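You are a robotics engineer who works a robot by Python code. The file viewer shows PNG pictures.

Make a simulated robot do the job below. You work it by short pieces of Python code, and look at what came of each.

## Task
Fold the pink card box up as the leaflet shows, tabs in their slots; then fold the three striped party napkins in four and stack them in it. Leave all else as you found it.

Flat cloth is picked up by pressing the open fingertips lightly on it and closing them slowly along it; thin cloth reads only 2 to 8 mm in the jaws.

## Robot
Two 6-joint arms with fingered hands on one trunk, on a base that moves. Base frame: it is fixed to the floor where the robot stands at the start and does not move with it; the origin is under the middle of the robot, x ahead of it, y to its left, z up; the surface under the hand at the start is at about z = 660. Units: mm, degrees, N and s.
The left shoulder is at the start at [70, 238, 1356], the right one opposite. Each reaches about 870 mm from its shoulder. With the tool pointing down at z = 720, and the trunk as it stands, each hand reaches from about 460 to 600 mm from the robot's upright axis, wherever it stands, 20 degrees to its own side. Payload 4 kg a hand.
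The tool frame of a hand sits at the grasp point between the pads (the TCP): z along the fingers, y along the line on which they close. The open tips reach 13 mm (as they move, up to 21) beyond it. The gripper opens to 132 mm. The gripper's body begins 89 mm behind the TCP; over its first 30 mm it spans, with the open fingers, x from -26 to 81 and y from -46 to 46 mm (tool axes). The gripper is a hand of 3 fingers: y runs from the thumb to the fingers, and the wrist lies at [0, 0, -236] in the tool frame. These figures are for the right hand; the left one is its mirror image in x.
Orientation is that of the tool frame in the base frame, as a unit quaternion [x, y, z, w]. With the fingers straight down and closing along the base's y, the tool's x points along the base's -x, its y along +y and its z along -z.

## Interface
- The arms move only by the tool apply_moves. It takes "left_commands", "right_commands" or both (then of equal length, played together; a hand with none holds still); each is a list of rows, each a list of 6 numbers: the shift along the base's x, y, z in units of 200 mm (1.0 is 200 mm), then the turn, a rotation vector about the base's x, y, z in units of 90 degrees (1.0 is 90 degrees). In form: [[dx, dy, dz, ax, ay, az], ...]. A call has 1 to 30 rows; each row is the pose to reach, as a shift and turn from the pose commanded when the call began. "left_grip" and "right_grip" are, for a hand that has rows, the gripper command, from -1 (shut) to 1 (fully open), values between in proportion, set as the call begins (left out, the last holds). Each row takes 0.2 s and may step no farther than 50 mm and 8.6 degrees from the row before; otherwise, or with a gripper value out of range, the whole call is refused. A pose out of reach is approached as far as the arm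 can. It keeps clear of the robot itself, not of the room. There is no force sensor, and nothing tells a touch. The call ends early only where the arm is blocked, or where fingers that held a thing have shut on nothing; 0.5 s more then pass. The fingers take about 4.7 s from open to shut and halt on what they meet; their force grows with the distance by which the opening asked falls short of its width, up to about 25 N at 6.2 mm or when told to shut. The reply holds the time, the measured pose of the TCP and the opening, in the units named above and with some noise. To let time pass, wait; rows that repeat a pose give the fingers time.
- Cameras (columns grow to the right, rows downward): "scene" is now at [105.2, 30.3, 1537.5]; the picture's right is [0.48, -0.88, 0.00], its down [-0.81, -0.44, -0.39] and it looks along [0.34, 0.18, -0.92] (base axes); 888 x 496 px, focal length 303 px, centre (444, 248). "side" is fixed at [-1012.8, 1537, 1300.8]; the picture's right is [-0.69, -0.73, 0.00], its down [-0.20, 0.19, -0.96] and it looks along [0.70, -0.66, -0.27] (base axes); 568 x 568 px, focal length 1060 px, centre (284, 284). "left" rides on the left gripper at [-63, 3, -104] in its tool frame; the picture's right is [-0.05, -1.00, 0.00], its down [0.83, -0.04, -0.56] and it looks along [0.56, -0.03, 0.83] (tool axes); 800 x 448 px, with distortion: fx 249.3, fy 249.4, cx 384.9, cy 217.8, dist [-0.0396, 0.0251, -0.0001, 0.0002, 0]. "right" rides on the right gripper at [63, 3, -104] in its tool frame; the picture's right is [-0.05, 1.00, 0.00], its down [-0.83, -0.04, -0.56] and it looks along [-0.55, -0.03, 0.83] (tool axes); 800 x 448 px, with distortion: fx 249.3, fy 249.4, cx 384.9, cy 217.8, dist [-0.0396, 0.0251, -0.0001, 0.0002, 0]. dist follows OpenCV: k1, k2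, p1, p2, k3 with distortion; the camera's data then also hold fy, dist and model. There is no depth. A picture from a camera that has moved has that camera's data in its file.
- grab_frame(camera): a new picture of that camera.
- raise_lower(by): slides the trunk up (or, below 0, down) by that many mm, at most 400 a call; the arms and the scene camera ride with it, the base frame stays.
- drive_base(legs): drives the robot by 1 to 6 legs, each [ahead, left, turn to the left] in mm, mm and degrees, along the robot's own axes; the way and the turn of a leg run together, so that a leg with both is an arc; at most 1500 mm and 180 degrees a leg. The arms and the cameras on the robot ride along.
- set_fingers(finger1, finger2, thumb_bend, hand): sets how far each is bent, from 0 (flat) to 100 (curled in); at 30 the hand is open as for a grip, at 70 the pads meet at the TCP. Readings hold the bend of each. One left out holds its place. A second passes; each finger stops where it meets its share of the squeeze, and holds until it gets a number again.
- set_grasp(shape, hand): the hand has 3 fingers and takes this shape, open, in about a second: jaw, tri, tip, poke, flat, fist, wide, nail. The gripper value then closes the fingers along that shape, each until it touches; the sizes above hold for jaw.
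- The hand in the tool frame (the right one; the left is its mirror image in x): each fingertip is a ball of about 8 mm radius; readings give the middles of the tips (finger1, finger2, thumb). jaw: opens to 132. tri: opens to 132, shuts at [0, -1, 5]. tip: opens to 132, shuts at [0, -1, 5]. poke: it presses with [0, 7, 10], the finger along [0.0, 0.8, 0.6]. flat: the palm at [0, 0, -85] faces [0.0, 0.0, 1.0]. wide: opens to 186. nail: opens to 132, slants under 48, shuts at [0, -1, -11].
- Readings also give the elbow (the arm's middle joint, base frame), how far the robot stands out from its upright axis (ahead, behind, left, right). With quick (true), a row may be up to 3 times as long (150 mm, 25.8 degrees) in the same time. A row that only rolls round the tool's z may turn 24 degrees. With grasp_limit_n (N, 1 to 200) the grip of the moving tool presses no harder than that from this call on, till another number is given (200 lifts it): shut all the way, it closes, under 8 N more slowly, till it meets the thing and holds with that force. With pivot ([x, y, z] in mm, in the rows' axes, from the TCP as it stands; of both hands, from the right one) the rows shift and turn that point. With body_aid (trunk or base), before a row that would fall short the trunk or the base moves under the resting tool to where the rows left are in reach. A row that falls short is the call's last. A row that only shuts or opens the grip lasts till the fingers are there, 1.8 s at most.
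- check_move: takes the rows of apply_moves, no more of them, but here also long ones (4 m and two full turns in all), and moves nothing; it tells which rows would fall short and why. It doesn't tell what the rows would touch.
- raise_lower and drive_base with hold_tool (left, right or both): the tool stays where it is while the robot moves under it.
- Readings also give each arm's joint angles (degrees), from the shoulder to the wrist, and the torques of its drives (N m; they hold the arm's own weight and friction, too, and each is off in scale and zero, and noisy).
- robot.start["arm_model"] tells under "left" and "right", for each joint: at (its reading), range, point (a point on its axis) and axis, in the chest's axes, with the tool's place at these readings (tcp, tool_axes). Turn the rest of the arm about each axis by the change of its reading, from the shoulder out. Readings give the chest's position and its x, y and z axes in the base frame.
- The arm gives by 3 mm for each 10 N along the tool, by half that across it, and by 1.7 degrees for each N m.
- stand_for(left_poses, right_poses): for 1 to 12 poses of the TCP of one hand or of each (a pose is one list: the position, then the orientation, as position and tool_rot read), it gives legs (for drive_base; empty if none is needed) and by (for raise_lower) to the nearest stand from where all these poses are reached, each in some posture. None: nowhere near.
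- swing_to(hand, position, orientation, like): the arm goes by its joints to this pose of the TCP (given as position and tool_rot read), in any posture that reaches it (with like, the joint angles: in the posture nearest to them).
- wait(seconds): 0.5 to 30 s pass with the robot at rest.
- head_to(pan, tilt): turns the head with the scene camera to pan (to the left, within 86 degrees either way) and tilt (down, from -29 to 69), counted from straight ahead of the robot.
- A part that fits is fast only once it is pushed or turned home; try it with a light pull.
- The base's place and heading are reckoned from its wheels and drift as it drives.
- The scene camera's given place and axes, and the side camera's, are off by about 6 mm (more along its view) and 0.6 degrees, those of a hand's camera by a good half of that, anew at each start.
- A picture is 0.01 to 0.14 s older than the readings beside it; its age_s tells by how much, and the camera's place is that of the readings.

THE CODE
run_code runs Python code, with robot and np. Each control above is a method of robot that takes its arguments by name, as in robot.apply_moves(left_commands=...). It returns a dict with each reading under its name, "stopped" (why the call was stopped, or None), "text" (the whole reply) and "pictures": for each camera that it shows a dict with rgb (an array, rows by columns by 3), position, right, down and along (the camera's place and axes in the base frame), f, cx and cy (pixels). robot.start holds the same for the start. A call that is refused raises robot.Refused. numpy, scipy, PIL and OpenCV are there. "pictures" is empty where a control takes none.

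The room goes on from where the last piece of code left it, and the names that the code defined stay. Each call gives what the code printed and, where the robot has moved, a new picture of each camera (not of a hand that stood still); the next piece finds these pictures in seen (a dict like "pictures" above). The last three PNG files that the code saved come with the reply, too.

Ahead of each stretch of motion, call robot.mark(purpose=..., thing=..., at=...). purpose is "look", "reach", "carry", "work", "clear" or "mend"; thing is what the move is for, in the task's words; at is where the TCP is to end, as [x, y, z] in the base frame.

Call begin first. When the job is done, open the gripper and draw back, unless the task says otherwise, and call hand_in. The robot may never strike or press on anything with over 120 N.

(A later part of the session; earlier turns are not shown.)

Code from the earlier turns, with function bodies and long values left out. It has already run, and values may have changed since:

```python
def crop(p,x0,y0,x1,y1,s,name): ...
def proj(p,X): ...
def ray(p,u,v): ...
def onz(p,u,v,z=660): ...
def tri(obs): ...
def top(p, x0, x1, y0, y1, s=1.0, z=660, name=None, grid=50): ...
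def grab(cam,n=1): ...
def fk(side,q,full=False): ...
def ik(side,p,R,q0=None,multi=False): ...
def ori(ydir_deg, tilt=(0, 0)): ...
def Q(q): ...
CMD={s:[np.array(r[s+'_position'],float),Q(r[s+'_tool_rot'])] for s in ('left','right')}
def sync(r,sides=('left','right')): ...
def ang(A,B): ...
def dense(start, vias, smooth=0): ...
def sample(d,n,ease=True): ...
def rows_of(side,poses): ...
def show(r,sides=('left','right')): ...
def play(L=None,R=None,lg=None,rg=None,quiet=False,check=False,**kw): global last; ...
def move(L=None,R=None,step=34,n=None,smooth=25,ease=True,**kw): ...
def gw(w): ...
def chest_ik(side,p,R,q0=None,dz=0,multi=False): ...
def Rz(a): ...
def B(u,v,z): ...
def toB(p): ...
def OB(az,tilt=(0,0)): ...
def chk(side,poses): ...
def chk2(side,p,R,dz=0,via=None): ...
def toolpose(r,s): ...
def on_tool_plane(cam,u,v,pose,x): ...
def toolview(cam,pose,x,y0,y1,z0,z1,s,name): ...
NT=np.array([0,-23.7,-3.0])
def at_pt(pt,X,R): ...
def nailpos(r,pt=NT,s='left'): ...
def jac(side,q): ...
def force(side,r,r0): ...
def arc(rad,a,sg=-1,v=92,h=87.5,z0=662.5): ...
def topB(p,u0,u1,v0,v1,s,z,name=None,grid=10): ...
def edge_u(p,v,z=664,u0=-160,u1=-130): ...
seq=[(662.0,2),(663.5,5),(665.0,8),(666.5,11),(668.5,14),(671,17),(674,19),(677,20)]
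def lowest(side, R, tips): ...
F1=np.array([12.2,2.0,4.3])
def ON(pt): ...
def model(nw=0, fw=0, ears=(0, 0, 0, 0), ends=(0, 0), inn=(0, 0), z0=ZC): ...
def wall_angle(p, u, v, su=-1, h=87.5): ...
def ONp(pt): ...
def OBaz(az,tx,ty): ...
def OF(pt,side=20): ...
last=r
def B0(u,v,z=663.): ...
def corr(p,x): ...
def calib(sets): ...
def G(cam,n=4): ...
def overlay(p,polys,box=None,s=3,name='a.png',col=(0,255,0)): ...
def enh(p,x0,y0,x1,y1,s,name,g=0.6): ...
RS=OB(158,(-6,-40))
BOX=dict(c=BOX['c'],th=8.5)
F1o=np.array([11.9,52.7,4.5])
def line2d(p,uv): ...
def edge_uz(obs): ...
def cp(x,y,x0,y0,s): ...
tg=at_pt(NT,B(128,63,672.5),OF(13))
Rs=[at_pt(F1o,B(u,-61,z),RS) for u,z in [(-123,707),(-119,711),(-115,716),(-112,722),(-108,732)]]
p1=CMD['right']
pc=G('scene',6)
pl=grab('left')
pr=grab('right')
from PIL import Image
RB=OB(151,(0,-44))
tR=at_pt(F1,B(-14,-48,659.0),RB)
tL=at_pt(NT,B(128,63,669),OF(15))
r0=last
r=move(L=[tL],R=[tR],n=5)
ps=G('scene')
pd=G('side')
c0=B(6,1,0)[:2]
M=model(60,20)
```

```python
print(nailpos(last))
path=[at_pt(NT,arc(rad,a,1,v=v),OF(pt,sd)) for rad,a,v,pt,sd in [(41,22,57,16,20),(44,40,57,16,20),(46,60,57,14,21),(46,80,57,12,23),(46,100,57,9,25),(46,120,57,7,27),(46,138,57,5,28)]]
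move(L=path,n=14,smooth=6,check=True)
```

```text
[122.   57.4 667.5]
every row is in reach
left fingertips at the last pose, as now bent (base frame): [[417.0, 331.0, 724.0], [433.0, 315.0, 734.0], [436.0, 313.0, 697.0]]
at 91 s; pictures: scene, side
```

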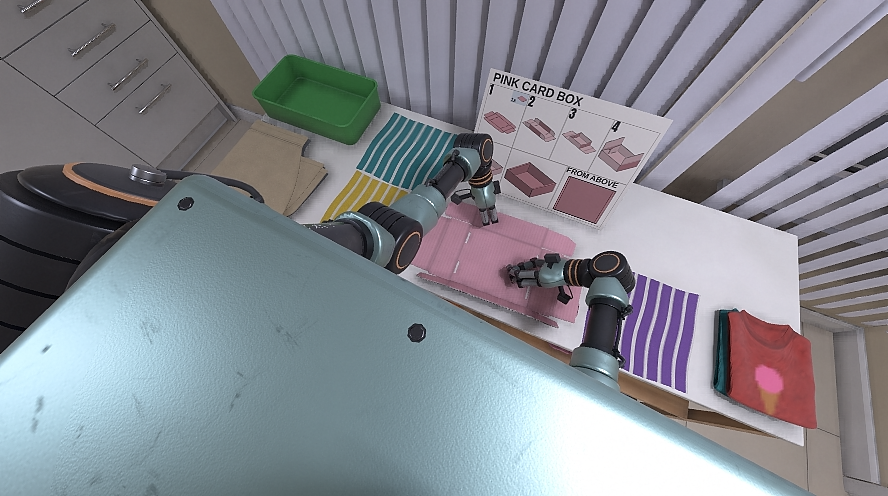

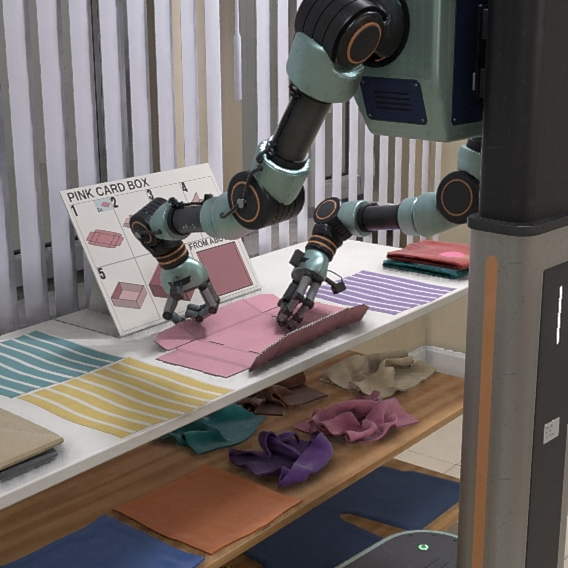

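```python
robot.mark(purpose='work',thing='pink card box: far long wall up',at=path[-1][0].round().tolist())
r0=last
r=move(L=path,n=14,smooth=6)
print(nailpos(r),force('left',r,r0))
ps=G('scene'); pd=G('side')
M=model(57,140)
overlay(ps,M,(400,180,610,350),6,'a.png'); overlay(pd,M,(135,255,400,390),5,'b.png')
```

```text
left [412.2, 290.1, 700.7] err [1.  0.1 4.2] 0.6deg w 21.6 q [2.8, -6.5, 0.0, 88.6, 22.4, -88.3, -144.1] tq [5.4, -2.44, 0.44, 2.68, 0.36, -0.8, 0.06] tips [[-11.6, -20.8, -42.9], [12.4, -22.0, -43.9], [-0.4, -31.9, -10.8]]
chest [-26.8, 185.3, 1245.8] t 93.9
[ 54.3  56.9 697.6] [18.1  1.2  3.6]
at 94 s; pictures: scene, left, side, a.png, b.png
```

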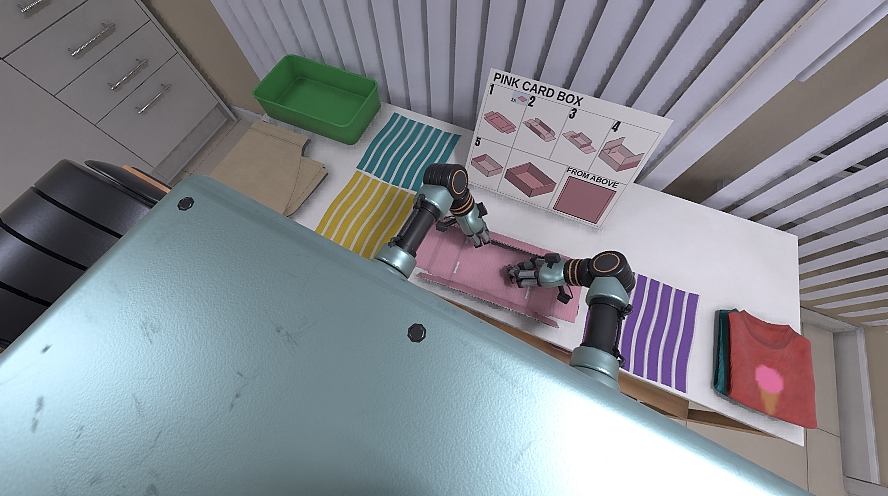

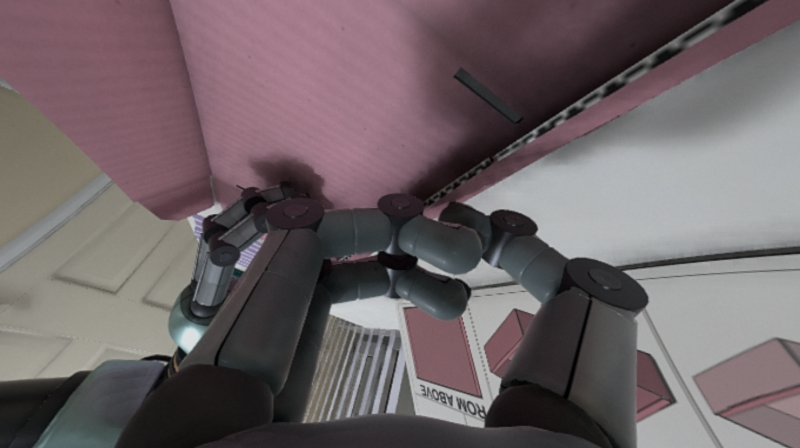

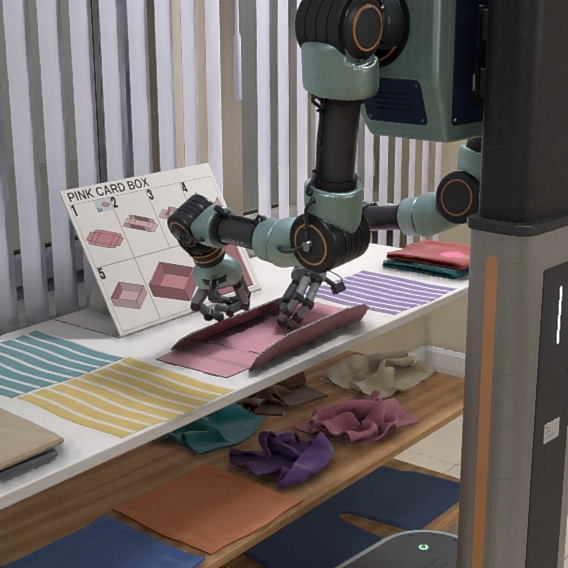

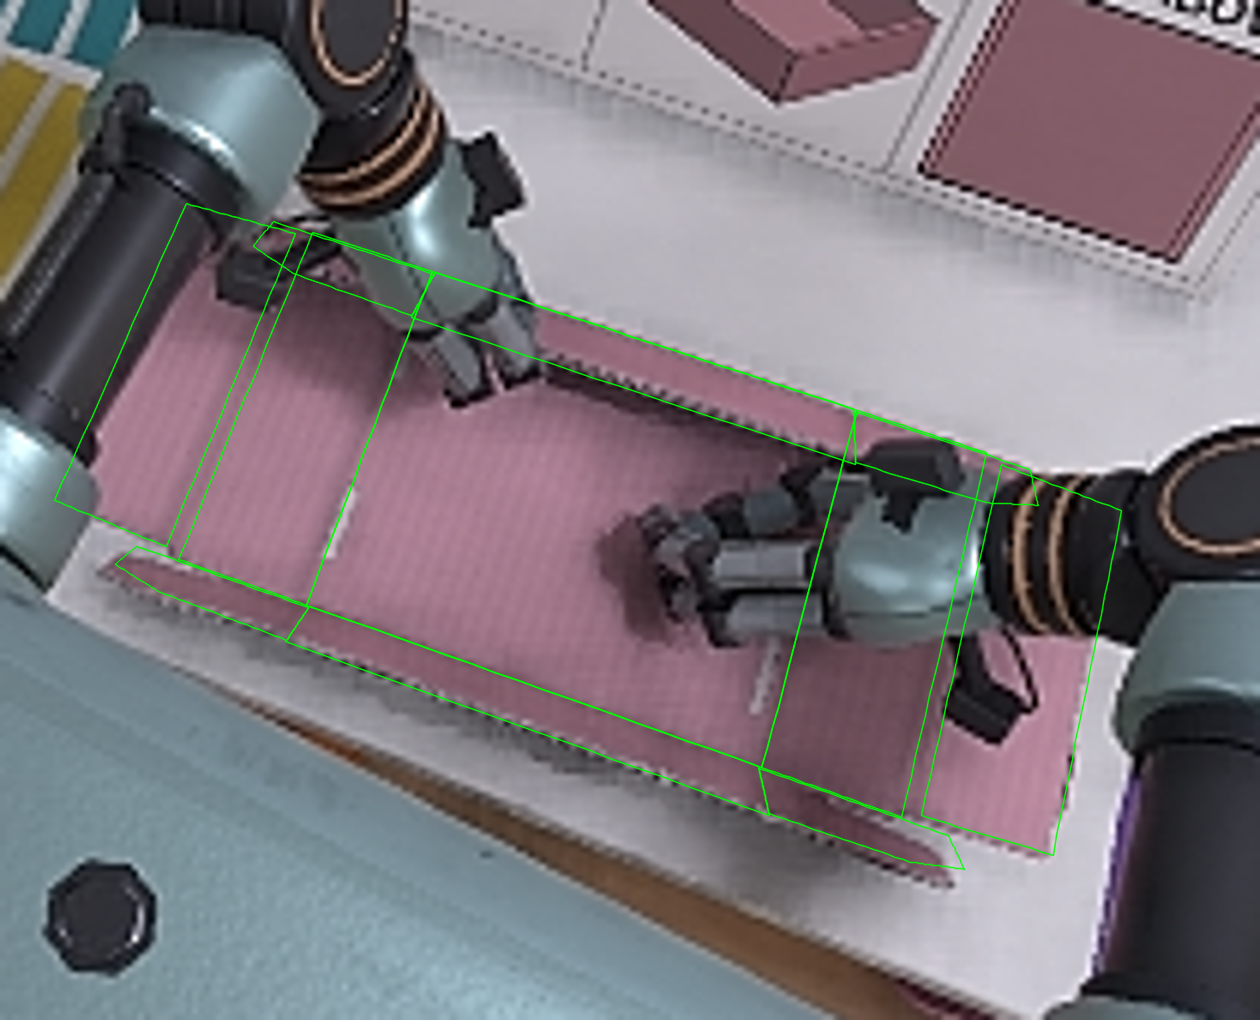

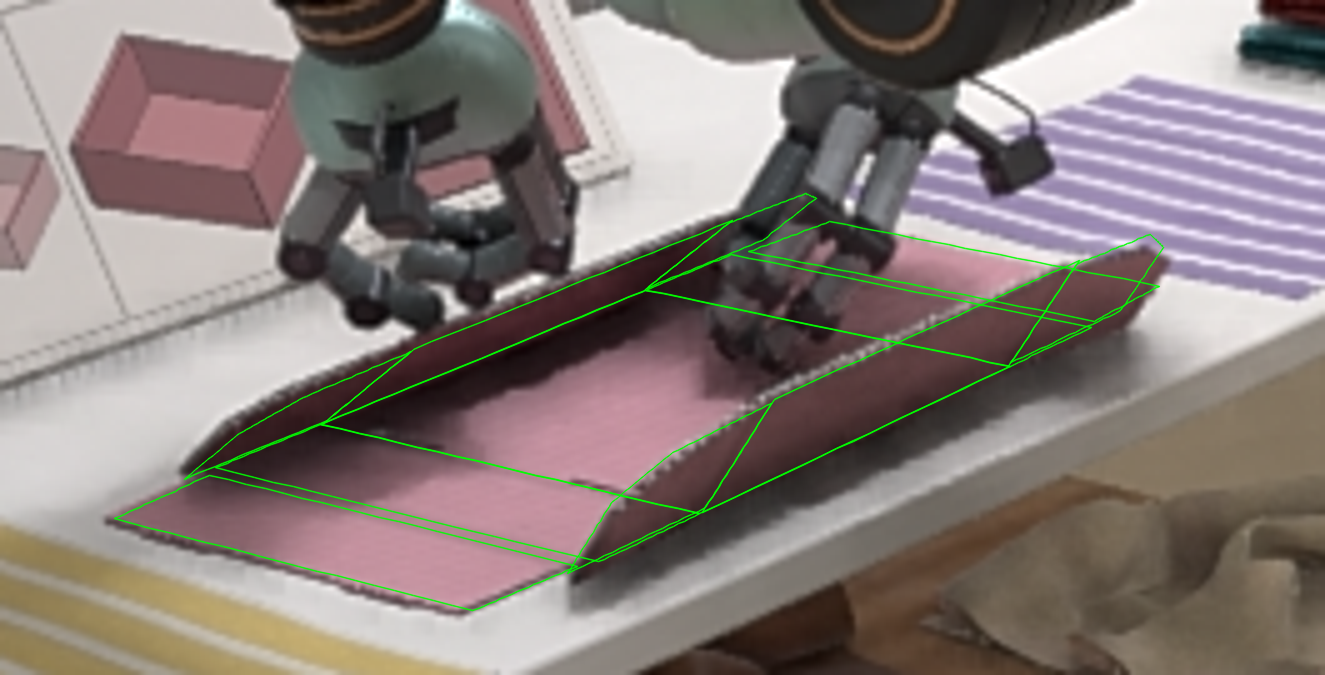

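```python
FC=np.array([0,74,5.])   # middle between the two open fingertips
def ear_pt(su,sv,e,wa,rho,h):
    a=np.radians(wa); e=np.radians(e); d=np.array([su*np.cos(a),0,np.sin(a)]); n=np.array([-su*np.sin(a),0,np.cos(a)]); V=np.array([0,sv*1.,0])
    P=np.array([su*87.5,sv*101,662.5])+h*d+rho*(V*np.cos(e)+n*np.sin(e)); m=V*np.sin(e)-n*np.cos(e)
    return P,m
def ear_pose(su,sv,e,wa,R,rho=52,h=32,extra=0):
    P,m=ear_pt(su,sv,e,wa,rho,h); x=(Rz(-BOX['th'])@R)[:,0]
    off=9.2+extra; C=P+m*off+12*x*np.sign(m@x)*min(1,abs(m@x)/0.3)
    return at_pt(FC,B(*C),R)
RFL=OB(-90,(10,3)); RNL=OB(-90,(0,5))
for su,R in ((1,RFL),(-1,RNL)):
    for e in (0,30,60,90,120,150):
        p,R_=ear_pose(su,1,e,60,R); print(su,e,toB(p+R@FC).round(),'thumb z',(p+R@[0,-75,4])[2].round(),chk2('left',p,R))
```

```text
1 0 [123. 153. 684.] thumb z 677.0 0 [ 26.   6.   0.  58.  10. -95. -85.] OK
1 30 [100. 151. 697.] thumb z 690.0 0 [  21.    6.    0.   69.   10. -100.  -84.] OK
1 60 [ 80. 135. 708.] thumb z 702.0 0 [  17.    4.    0.   77.    9. -103.  -82.] OK
1 90 [ 58. 110. 716.] thumb z 709.0 0 [  13.    1.    0.   83.    5. -106.  -81.] OK
1 120 [ 49.  83. 717.] thumb z 710.0 0 [  12.   -4.    0.   85.    1. -107.  -81.] OK
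1 150 [ 62.  61. 709.] thumb z 703.0 0 [  16.   -6.    0.   79.   -1. -104.  -80.] OK
-1 0 [-123.  153.  686.] thumb z 674.0 0 [-28.   7.   0. 118.  11. -89. -79.] OK
-1 30 [-100.  151.  699.] thumb z 687.0 0 [-24.   7.   0. 117.  12. -93. -78.] OK
-1 60 [-80. 135. 710.] thumb z 698.0 0 [-20.   4.   0. 117.   8. -96. -80.] OK
-1 90 [-58. 110. 716.] thumb z 704.0 0 [-15.  -2.   0. 114.   3. -99. -82.] OK
-1 120 [-49.  83. 715.] thumb z 703.0 0 [-13.  -9.   0. 111.  -3. -98. -84.] OK
-1 150 [-62.  61. 707.] thumb z 695.0 0 [-15. -14.   0. 111.  -9. -95. -87.] (row 2: the arm would meet the robot's body; short by 27.0 mm and 0.0 degrees; t
at 94 s; pictures: scene, side
```

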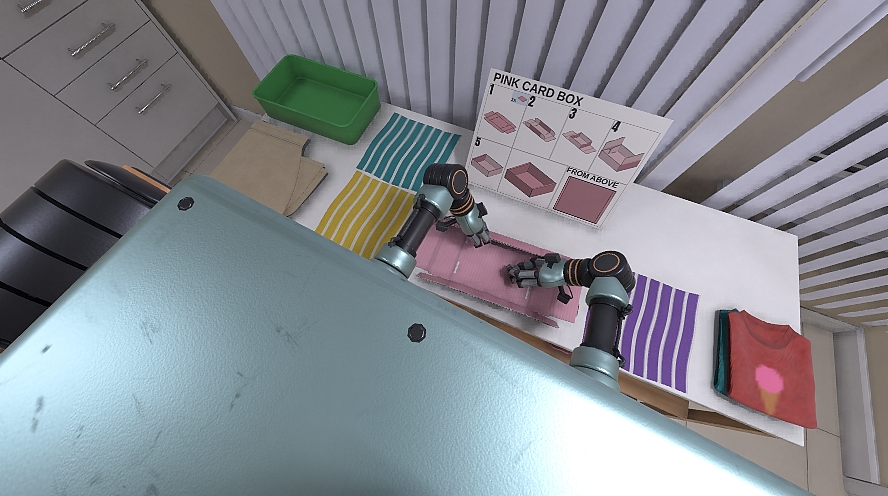

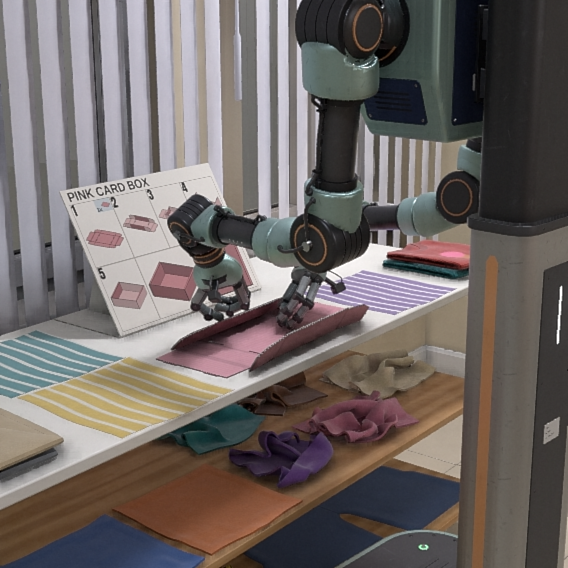

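```python
RFL=OB(-90,(10,1))
way=[at_pt(NT,arc(48,112,1,v=60),OF(7,26)),at_pt(NT,arc(50,85,1,v=68),OB(-146,(6,22))),at_pt(NT,arc(54,58,1,v=84),OB(-136,(8,18))),
     at_pt(NT,B(140,135,722),OB(-118,(9,11))),at_pt(FC,B(150,153,738),RFL)]
move(L=way,n=14,smooth=15,check=True)
robot.mark(purpose='reach',thing='pink card box: far-left ear',at=way[-1][0].round().tolist())
r=move(L=way,n=14,smooth=15)
r=robot.set_grasp(shape='jaw',hand='left'); last=r; show(r)
ps=G('scene'); pd=G('side')
M=model(57,62)
overlay(ps,M,(400,180,610,350),6,'a.png'); overlay(pd,M,(135,255,400,390),5,'b.png')
```

```text
every row is in reach
left fingertips at the last pose, as now bent (base frame): [[485.0, 511.0, 786.0], [508.0, 516.0, 782.0], [489.0, 522.0, 752.0]]
left [492.8, 489.8, 741.1] err [-0.8 -0.3 -0.5] 0.3deg w 20.0 q [30.6, 5.9, 0.0, 62.4, 7.1, -103.1, -84.8] tq [17.35, 1.73, 0.48, 3.81, -0.02, -0.14, -0.02] tips [[-11.6, -20.8, -42.9], [12.4, -22.0, -43.9], [0.3, -28.5, -12.3]]
chest [-26.5, 185.6, 1245.8] t 97.7
left [493.0, 489.7, 741.2] err [-0.6 -0.4 -0.4] 0.3deg w 130.7 q [30.6, 5.9, 0.0, 62.4, 7.1, -103.0, -84.8] tq [16.72, 2.05, 0.47, 3.99, 0.1, -0.2, -0.03] tips [[-12.3, 69.0, 7.0], [11.8, 67.4, 6.9], [0.1, -73.8, 4.6]]
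right [386.1, 193.1, 681.4] err [ 3.6  0.6 12.6] 0.9deg w 0.0 q [4.2, -7.9, 0.0, 75.9, 36.9, -85.7, -160.6] tq [-1.75, 2.21, 0.0, -2.23, -3.9, 1.11, -0.24] tips [[12.5, 6.8, 4.3], [-12.4, 3.2, 4.8], [0.7, -5.5, 3.2]]
chest [-26.5, 185.6, 1245.8] t 98.6
at 99 s; pictures: scene, left, side, a.png, b.png
```

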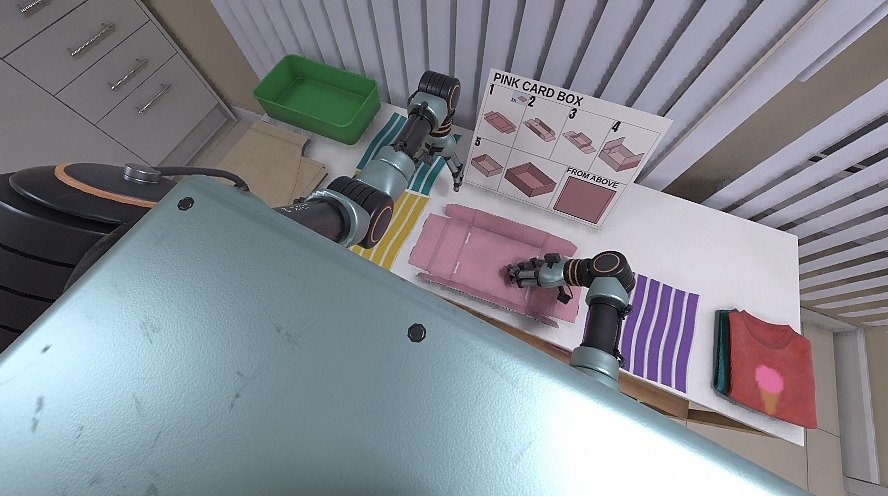

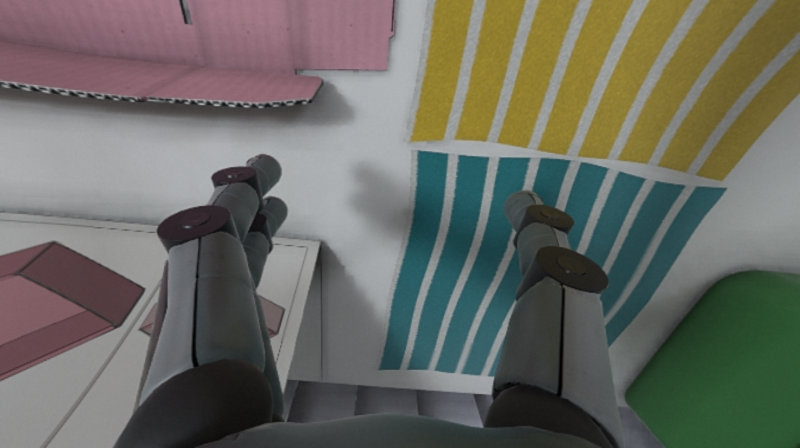

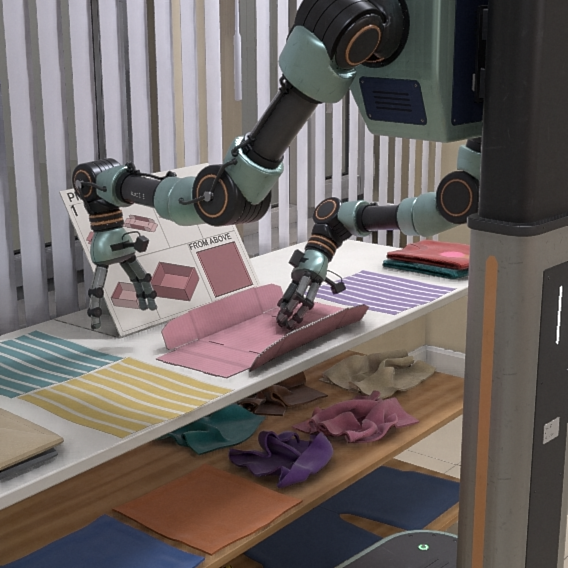

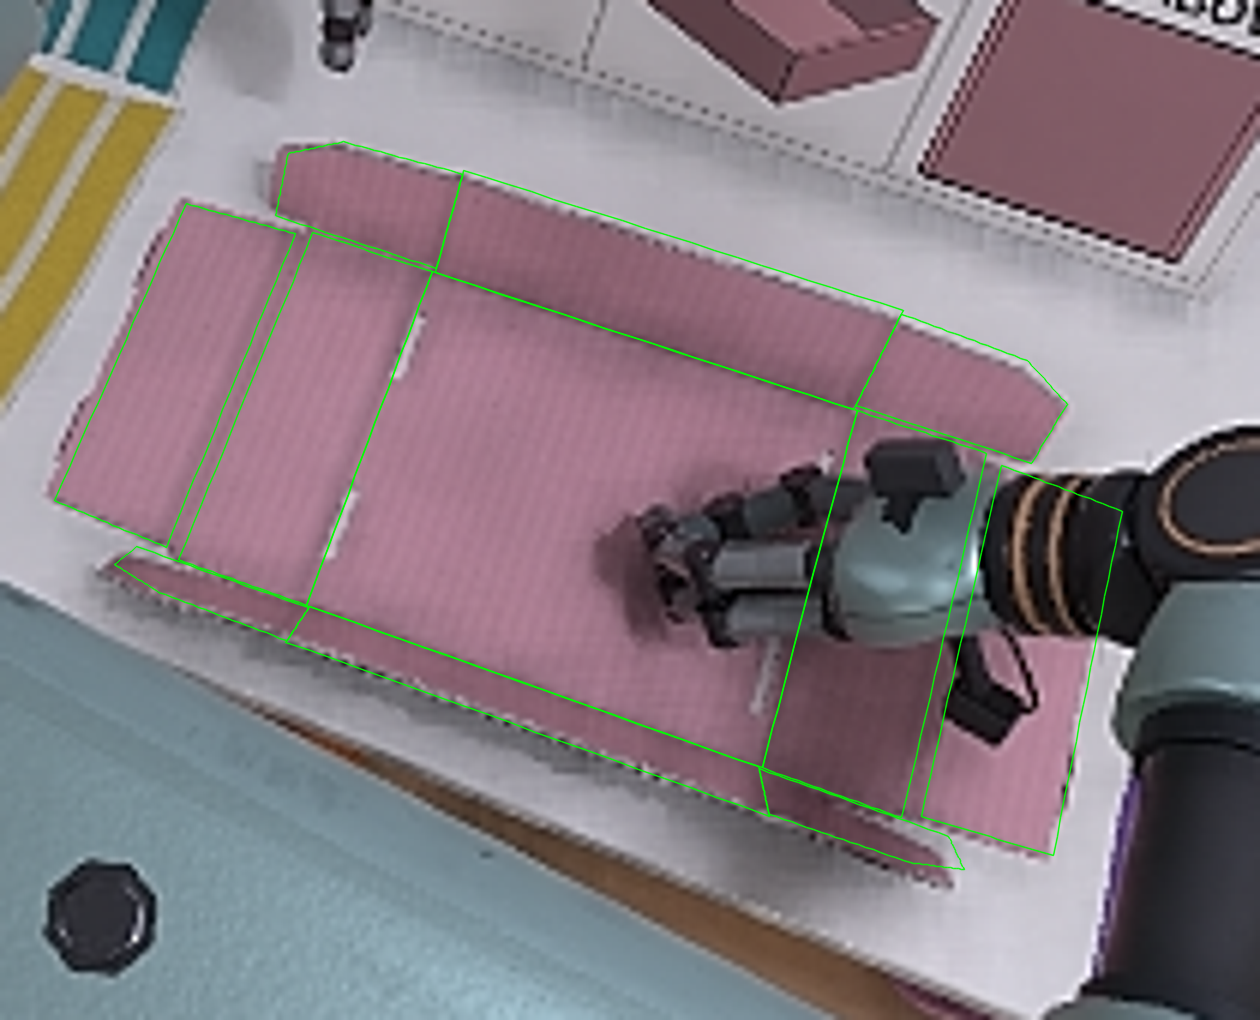

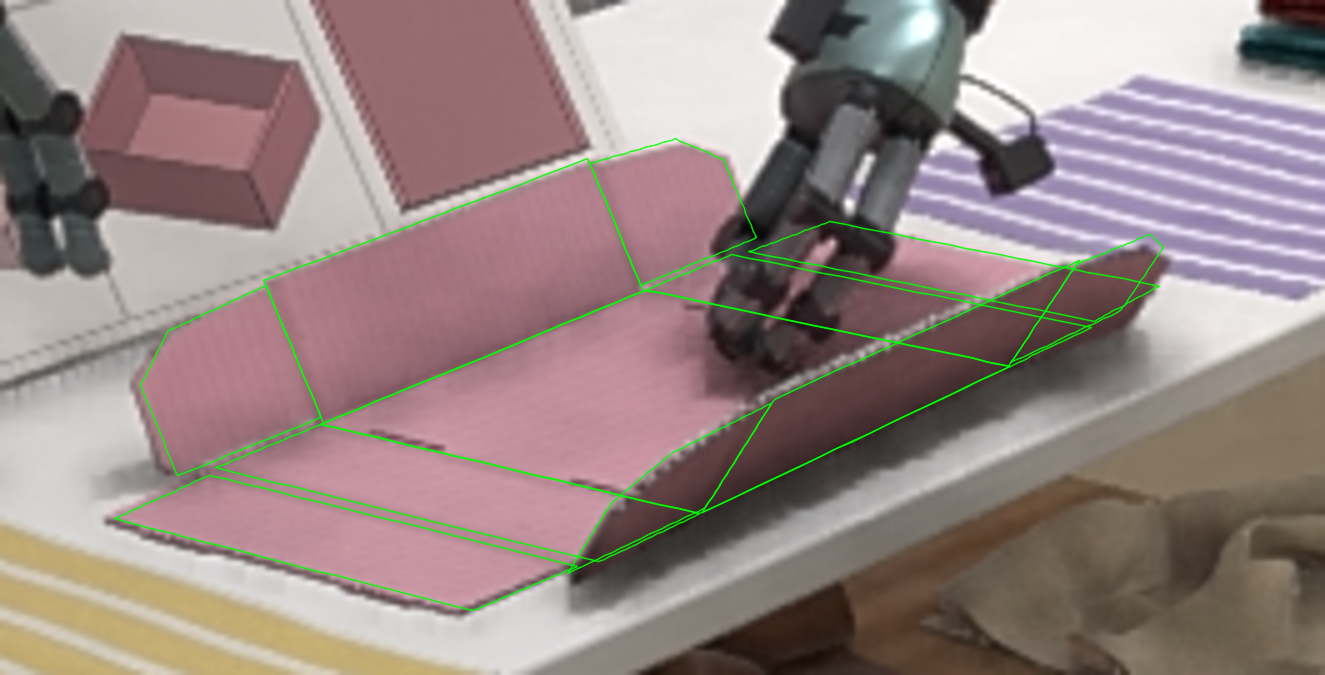

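```python
RFL2=OB(-90,(10,5))
way=[at_pt(FC,B(140,153,692),RFL)]+[ear_pose(1,1,e,wa,RFL if e<60 else RFL2,h=h) for e,wa,h in ((15,63,34),(35,66,34),(55,68,33),(75,66,33),(95,63,33),(115,61,33),(132,60,34),(146,59,35))]
for p,R in way: print(toB(p+R@FC).round())
robot.mark(purpose='work',thing='pink card box: far-left ear in',at=way[-1][0].round().tolist())
r0=last
r=move(L=way,n=16,smooth=8)
print(force('left',r,r0))
ps=G('scene'); pd=G('side')
M=model(57,58,ears=(0,0,140,0))
overlay(ps,M,(400,180,610,350),6,'a.png'); overlay(pd,M,(135,255,400,390),5,'b.png')
```

```text
[140. 153. 692.]
[111. 154. 693.]
[ 93. 149. 701.]
[ 77. 138. 705.]
[ 67. 123. 710.]
[ 52. 106. 716.]
[ 47.  87. 718.]
[ 54.  73. 716.]
[ 62.  63. 713.]
left [423.3, 385.3, 712.1] err [-0.5 -0.1  0.1] 0.3deg w 131.5 q [14.7, -4.9, 0.0, 80.5, 1.7, -104.3, -80.5] tq [12.27, -1.43, 0.51, 4.02, 0.2, -0.04, -0.02] tips [[-11.8, 73.4, 5.8], [12.3, 75.1, 4.7], [0.1, -75.3, 3.9]]
chest [-26.9, 185.3, 1245.8] t 102.3
[4.  5.1 2.8]
at 102 s; pictures: scene, left, side, a.png, b.png
```

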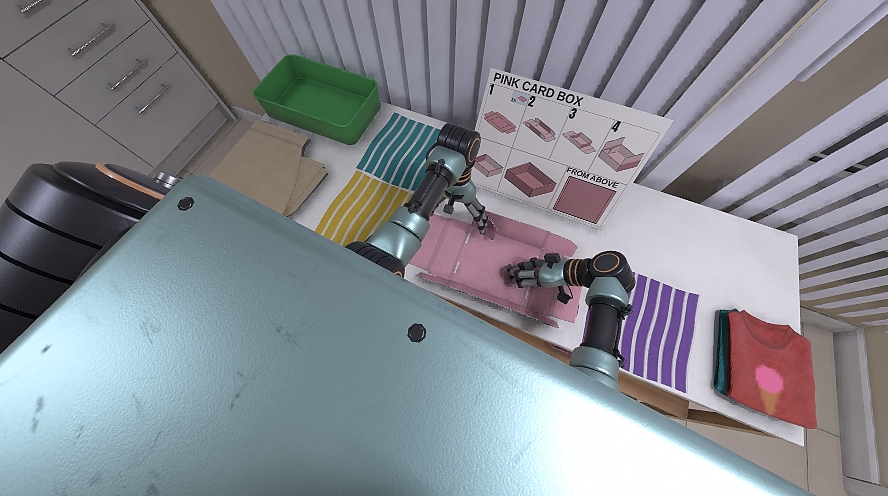

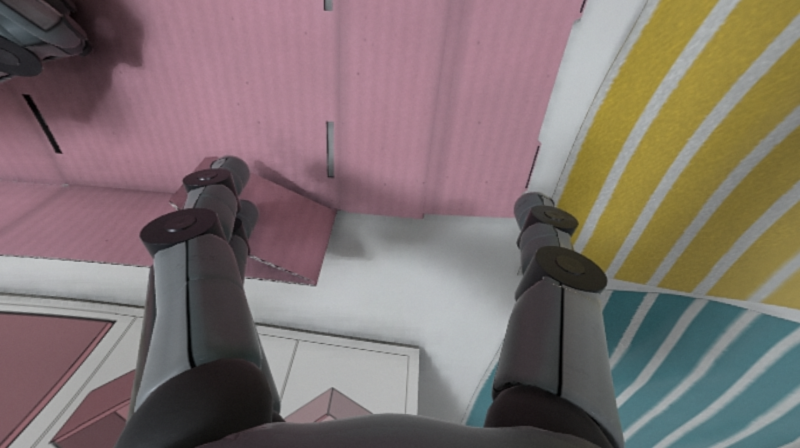

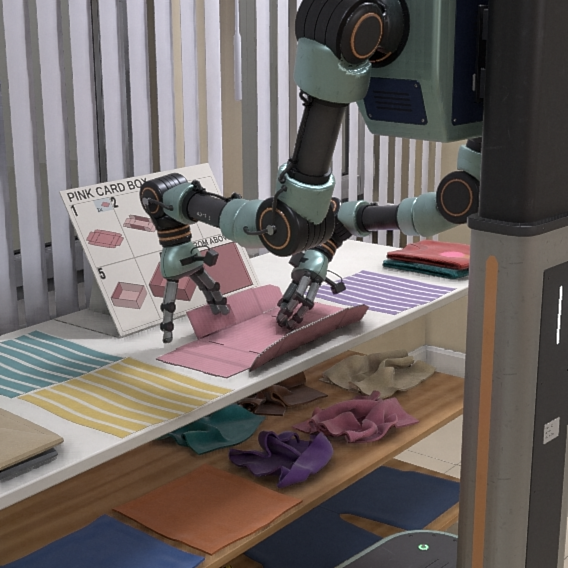

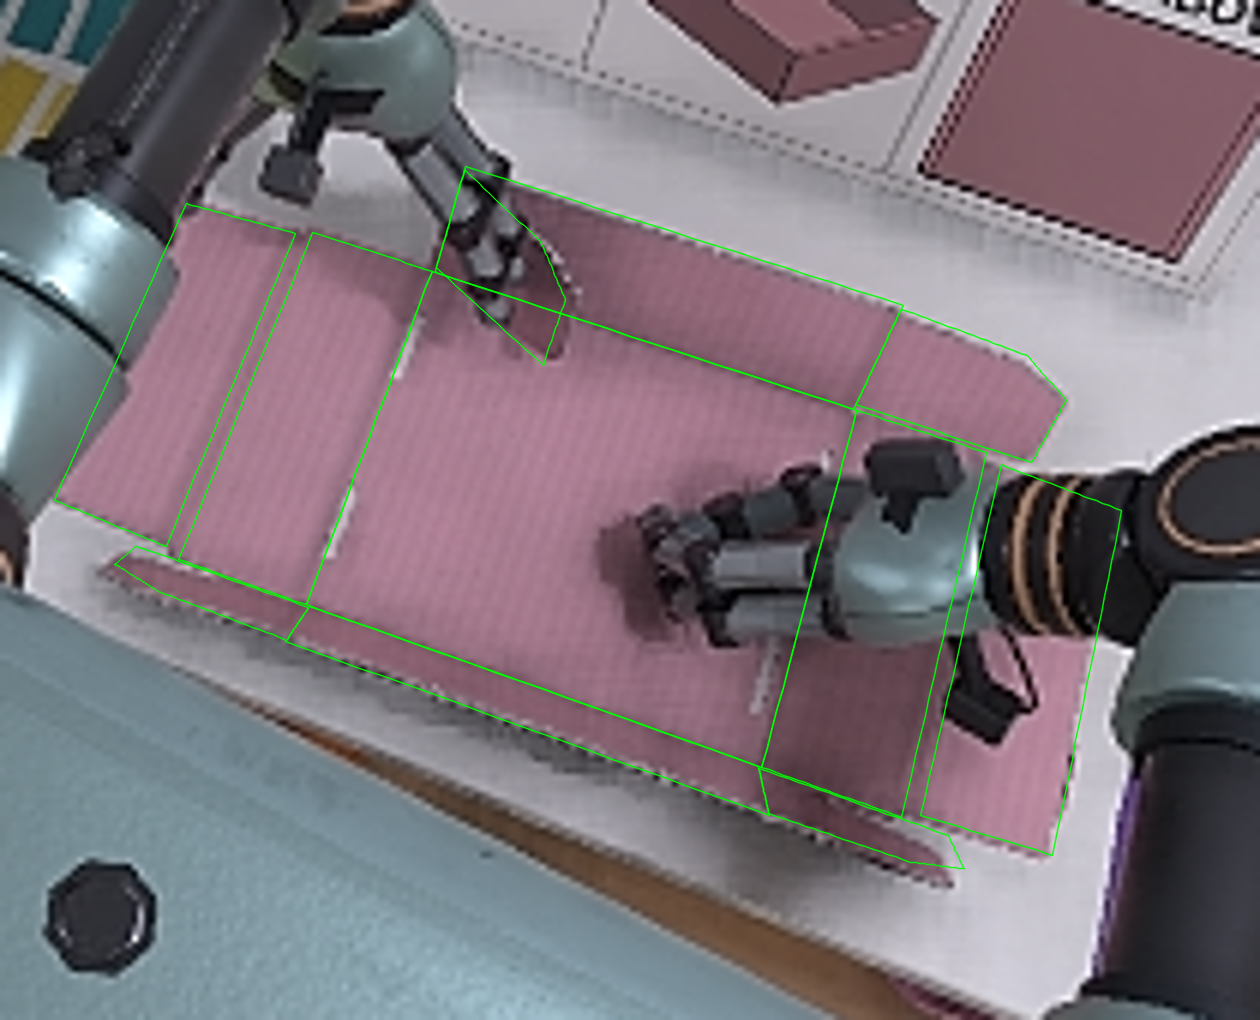

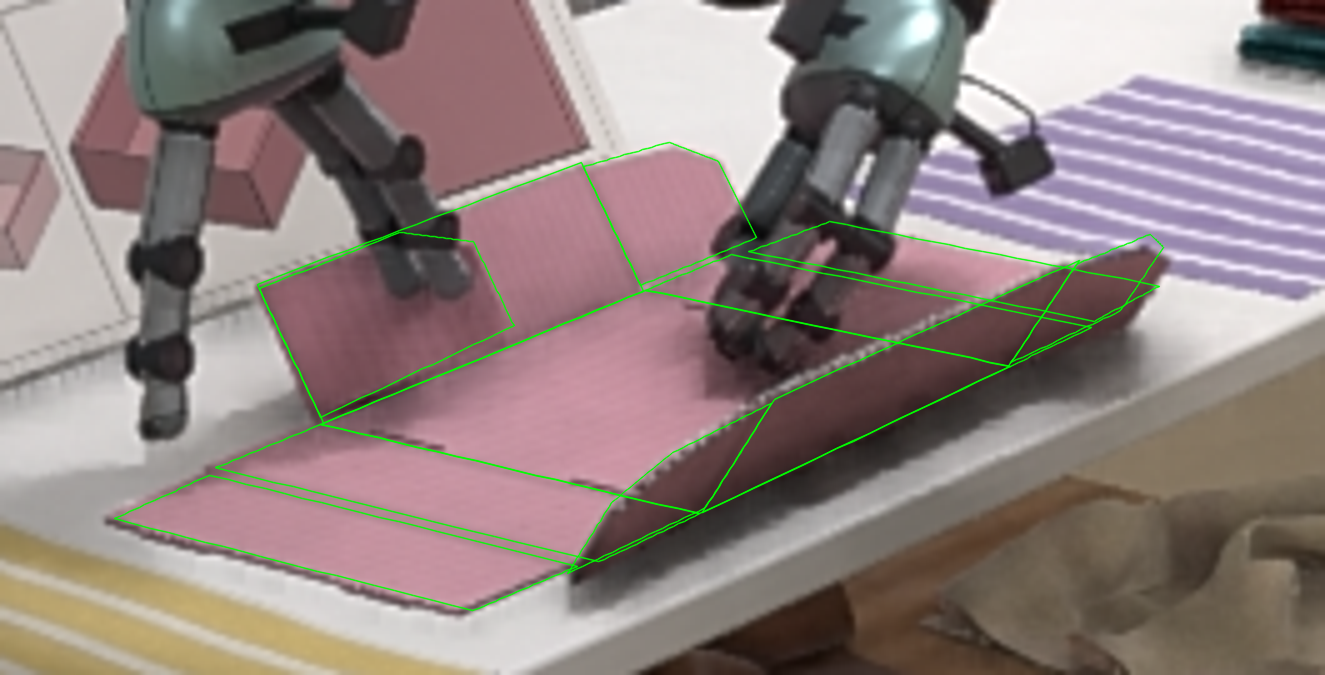

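```python
Rn=lambda ty,tx=0: OB(-90,(tx,ty))
way1=[ear_pose(1,1,122,61,OB(-90,(9,5)),rho=58,h=38),at_pt(FC,B(5,105,742),Rn(5,6)),at_pt(FC,B(-110,150,742),Rn(3,2)),at_pt(FC,B(-154,153,722),Rn(2)),at_pt(FC,B(-153,153,690),Rn(2))]
way2=[ear_pose(-1,1,e,wa,Rn(ty),h=h) for e,wa,h,ty in ((5,57,35,2),(30,60,35,3),(55,62,35,5),(75,60,35,7),(95,58,35,9),(115,56,35,11),(132,55,36,12.5),(146,54,37,13.5))]
for p,R in way2: print(toB(p+R@FC).round(),(p+R@[0,-75,4])[2].round())
move(L=way1+way2,n=28,smooth=10,check=True)
```

```text
[-122.  154.  689.] 685.0
[-101.  151.  702.] 695.0
[-83. 138. 711.] 699.0
[-73. 123. 717.] 700.0
[-58. 106. 720.] 698.0
[-53.  87. 720.] 693.0
[-59.  73. 718.] 686.0
[-68.  63. 714.] 680.0
every row is in reach
left fingertips at the last pose, as now bent (base frame): [[298.0, 286.0, 714.0], [321.0, 290.0, 715.0], [283.0, 431.0, 680.0]]
at 102 s; pictures: scene, side
```

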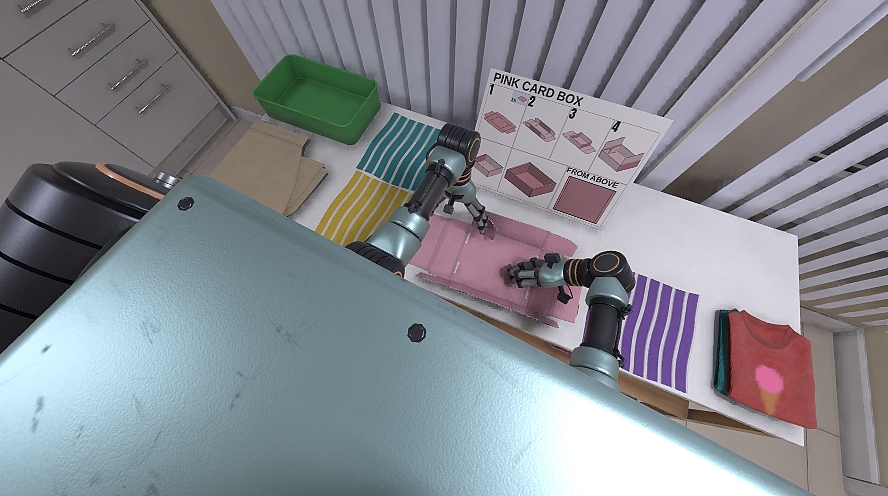

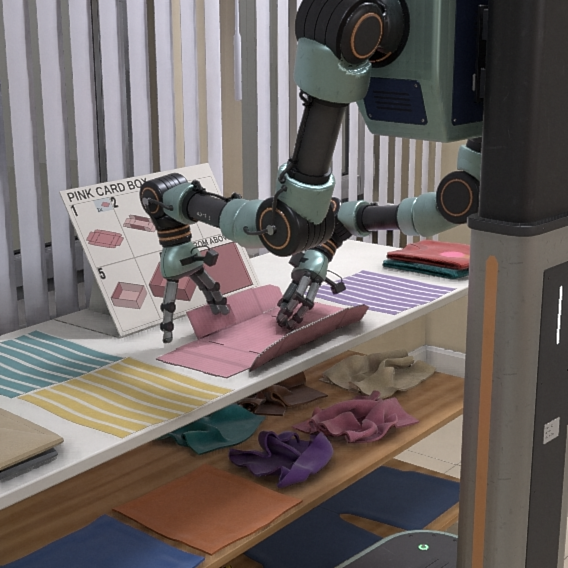

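```python
robot.mark(purpose='reach',thing='pink card box: near-left ear',at=way1[-1][0].round().tolist())
r=move(L=way1,n=13,smooth=14,quiet=True)
robot.mark(purpose='work',thing='pink card box: near-left ear in',at=way2[-1][0].round().tolist())
if not r['stopped']: r=move(L=way2,n=13,smooth=8)
ps=G('scene'); pd=G('side')
M=model(54,62,ears=(146,0,65,0))
overlay(ps,M,(400,180,610,350),6,'a.png'); overlay(pd,M,(135,255,400,390),5,'b.png')
```

```text
left [295.6, 360.1, 701.5] err [-0.6  0.2 -0.1] 0.4deg w 132.0 q [-16.7, -6.2, 0.0, 112.1, 7.3, -93.9, -83.6] tq [3.79, -0.89, 0.53, 3.82, 0.18, -0.12, -0.05] tips [[-12.2, 74.5, 4.5], [12.1, 75.0, 5.4], [0.1, -75.3, 3.9]]
chest [-27.6, 185.3, 1245.8] t 109.2
at 109 s; pictures: scene, left, side, a.png, b.png
```

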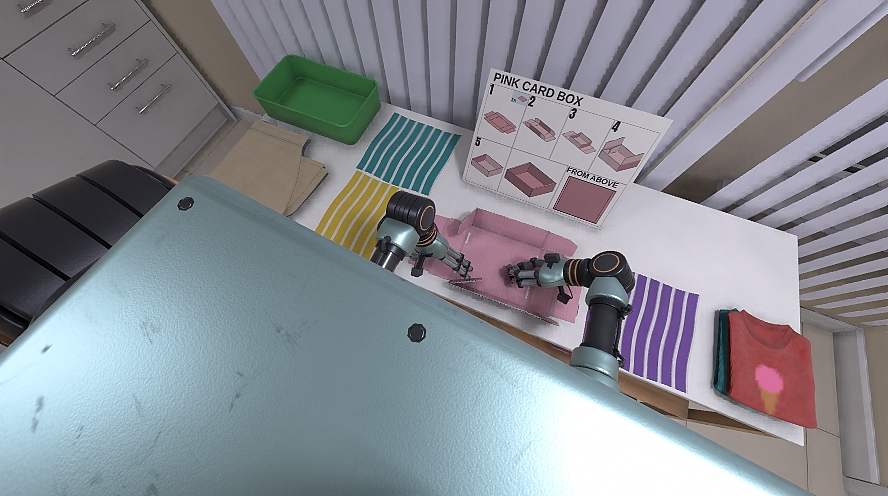

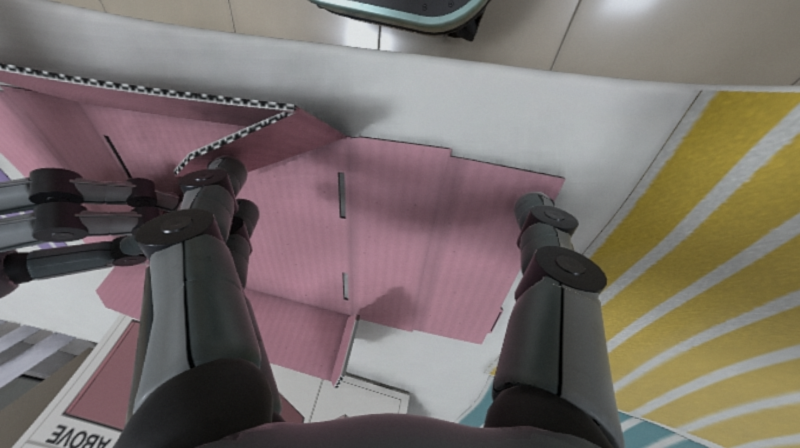

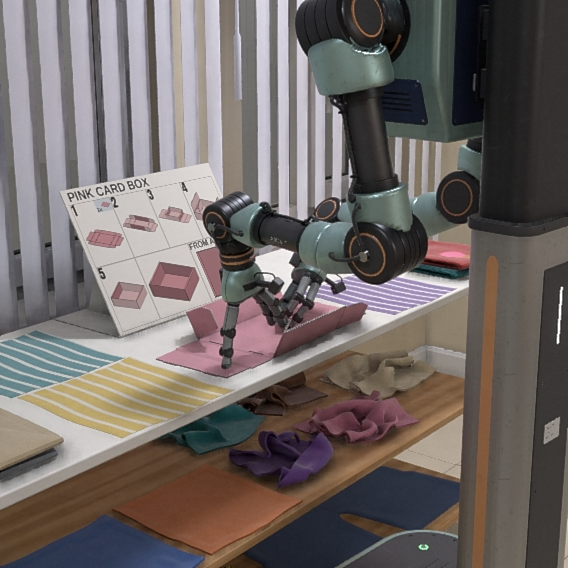

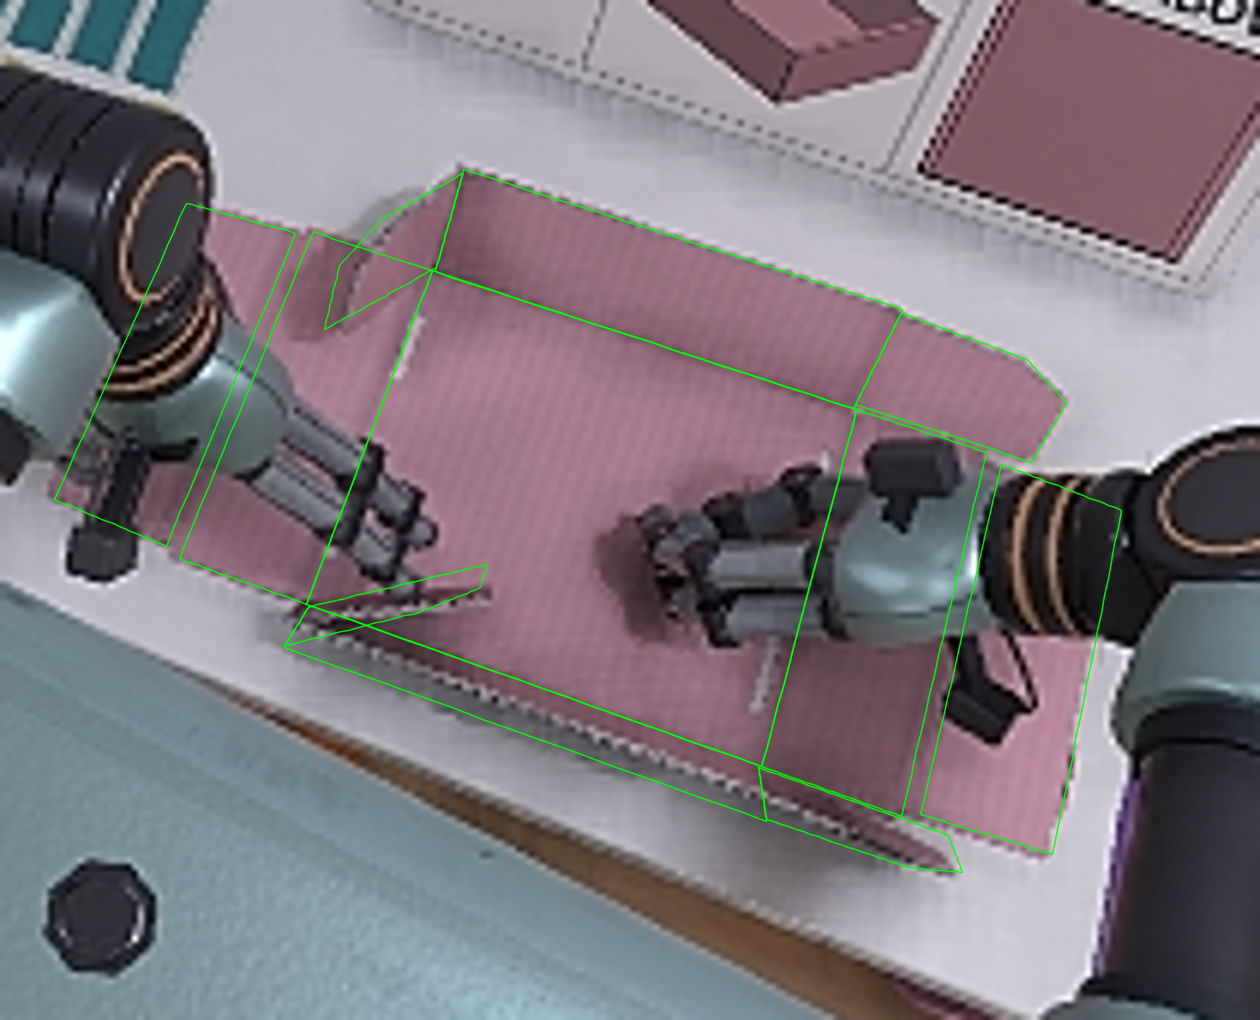

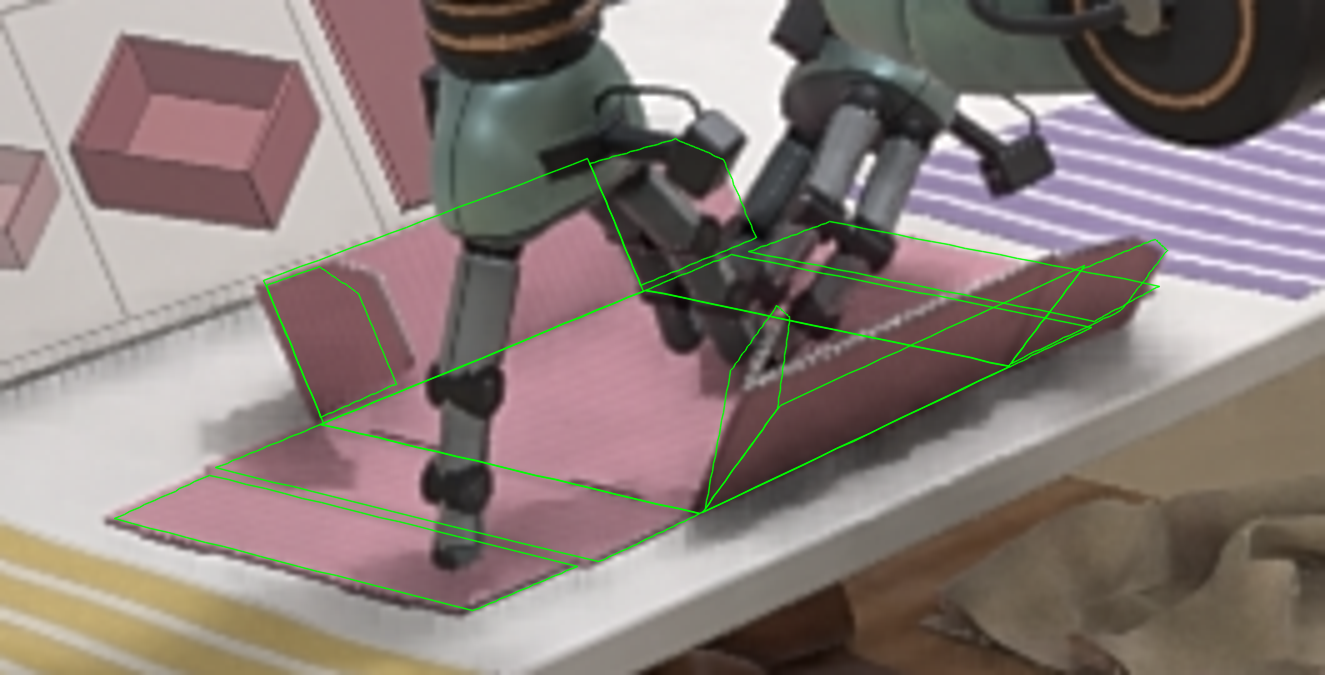

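```python
FS=np.array([0,4.5,4.5])
def ear_pose2(su,sv,e,wa,R,pt,rho=52,h=32):
    P,m=ear_pt(su,sv,e,wa,rho,h); x=(Rz(-BOX['th'])@R)[:,0]
    C=P+m*9.2+12*x*np.sign(m@x)*min(1,abs(m@x)/0.3)
    return at_pt(pt,B(*C),R)
for u,v,tx in ((15,68,8),(15,68,14),(20,66,12),(15,70,4)):
    R=OB(-90,(tx,0)); p,_=at_pt(FC,B(u,v,668),R); print(u,v,tx,chk2('left',p,R,via=(p+[-20,10,45],R)))
for su,wa in ((-1,62),(1,62)):
    for e,L in ((0,22),(60,28),(90,33),(120,39),(146,42)):
        R=OB(90,(5 if su<0 else 8,-L)); p,_=ear_pose2(su,-1,e,wa,R,FS,h=35); print(su,e,toB(p+R@FS).round(),chk2('right',p,R))
```

```text
15 68 8 0 [  6.  -9.   0.  84.  -7. -98. -81.] OK
15 68 14 0 [  11.   -7.    0.   78.   -5. -102.  -80.] OK
20 66 12 0 [  10.   -8.    0.   79.   -6. -101.  -80.] OK
15 70 4 0 [  3.  -9.   0.  88.  -8. -95. -82.] OK
-1 0 [-124. -153.  690.] 0 [ -12.   -3.    0.  104.   19. -100.  -96.] OK
-1 60 [ -80. -135.  713.] 0 [  -4.   -3.    0.   99.   25. -103.  -94.] OK
-1 90 [ -59. -110.  718.] 0 [  -0.   -4.    0.   94.   28. -102.  -94.] OK
-1 120 [-48. -83. 716.] 0 [   1.   -5.    0.   89.   33. -100.  -94.] OK
-1 146 [-60. -63. 710.] 0 [ -1.  -7.   0.  88.  34. -98. -96.] OK
1 0 [ 124. -153.  687.] 0 [  52.   -4.    0.   11.   19.  -74. -101.] OK
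1 60 [  80. -135.  711.] 0 [ 30.  -4.   0.  53.  23. -94. -96.] OK
1 90 [  56. -110.  718.] 0 [ 24.  -5.   0.  62.  28. -97. -95.] OK
1 120 [ 48. -84. 718.] 0 [ 23.  -5.   0.  61.  33. -96. -95.] OK
1 146 [ 60. -64. 712.] 0 [ 26.  -6.   0.  53.  35. -92. -97.] OK
at 109 s; pictures: scene, side
```

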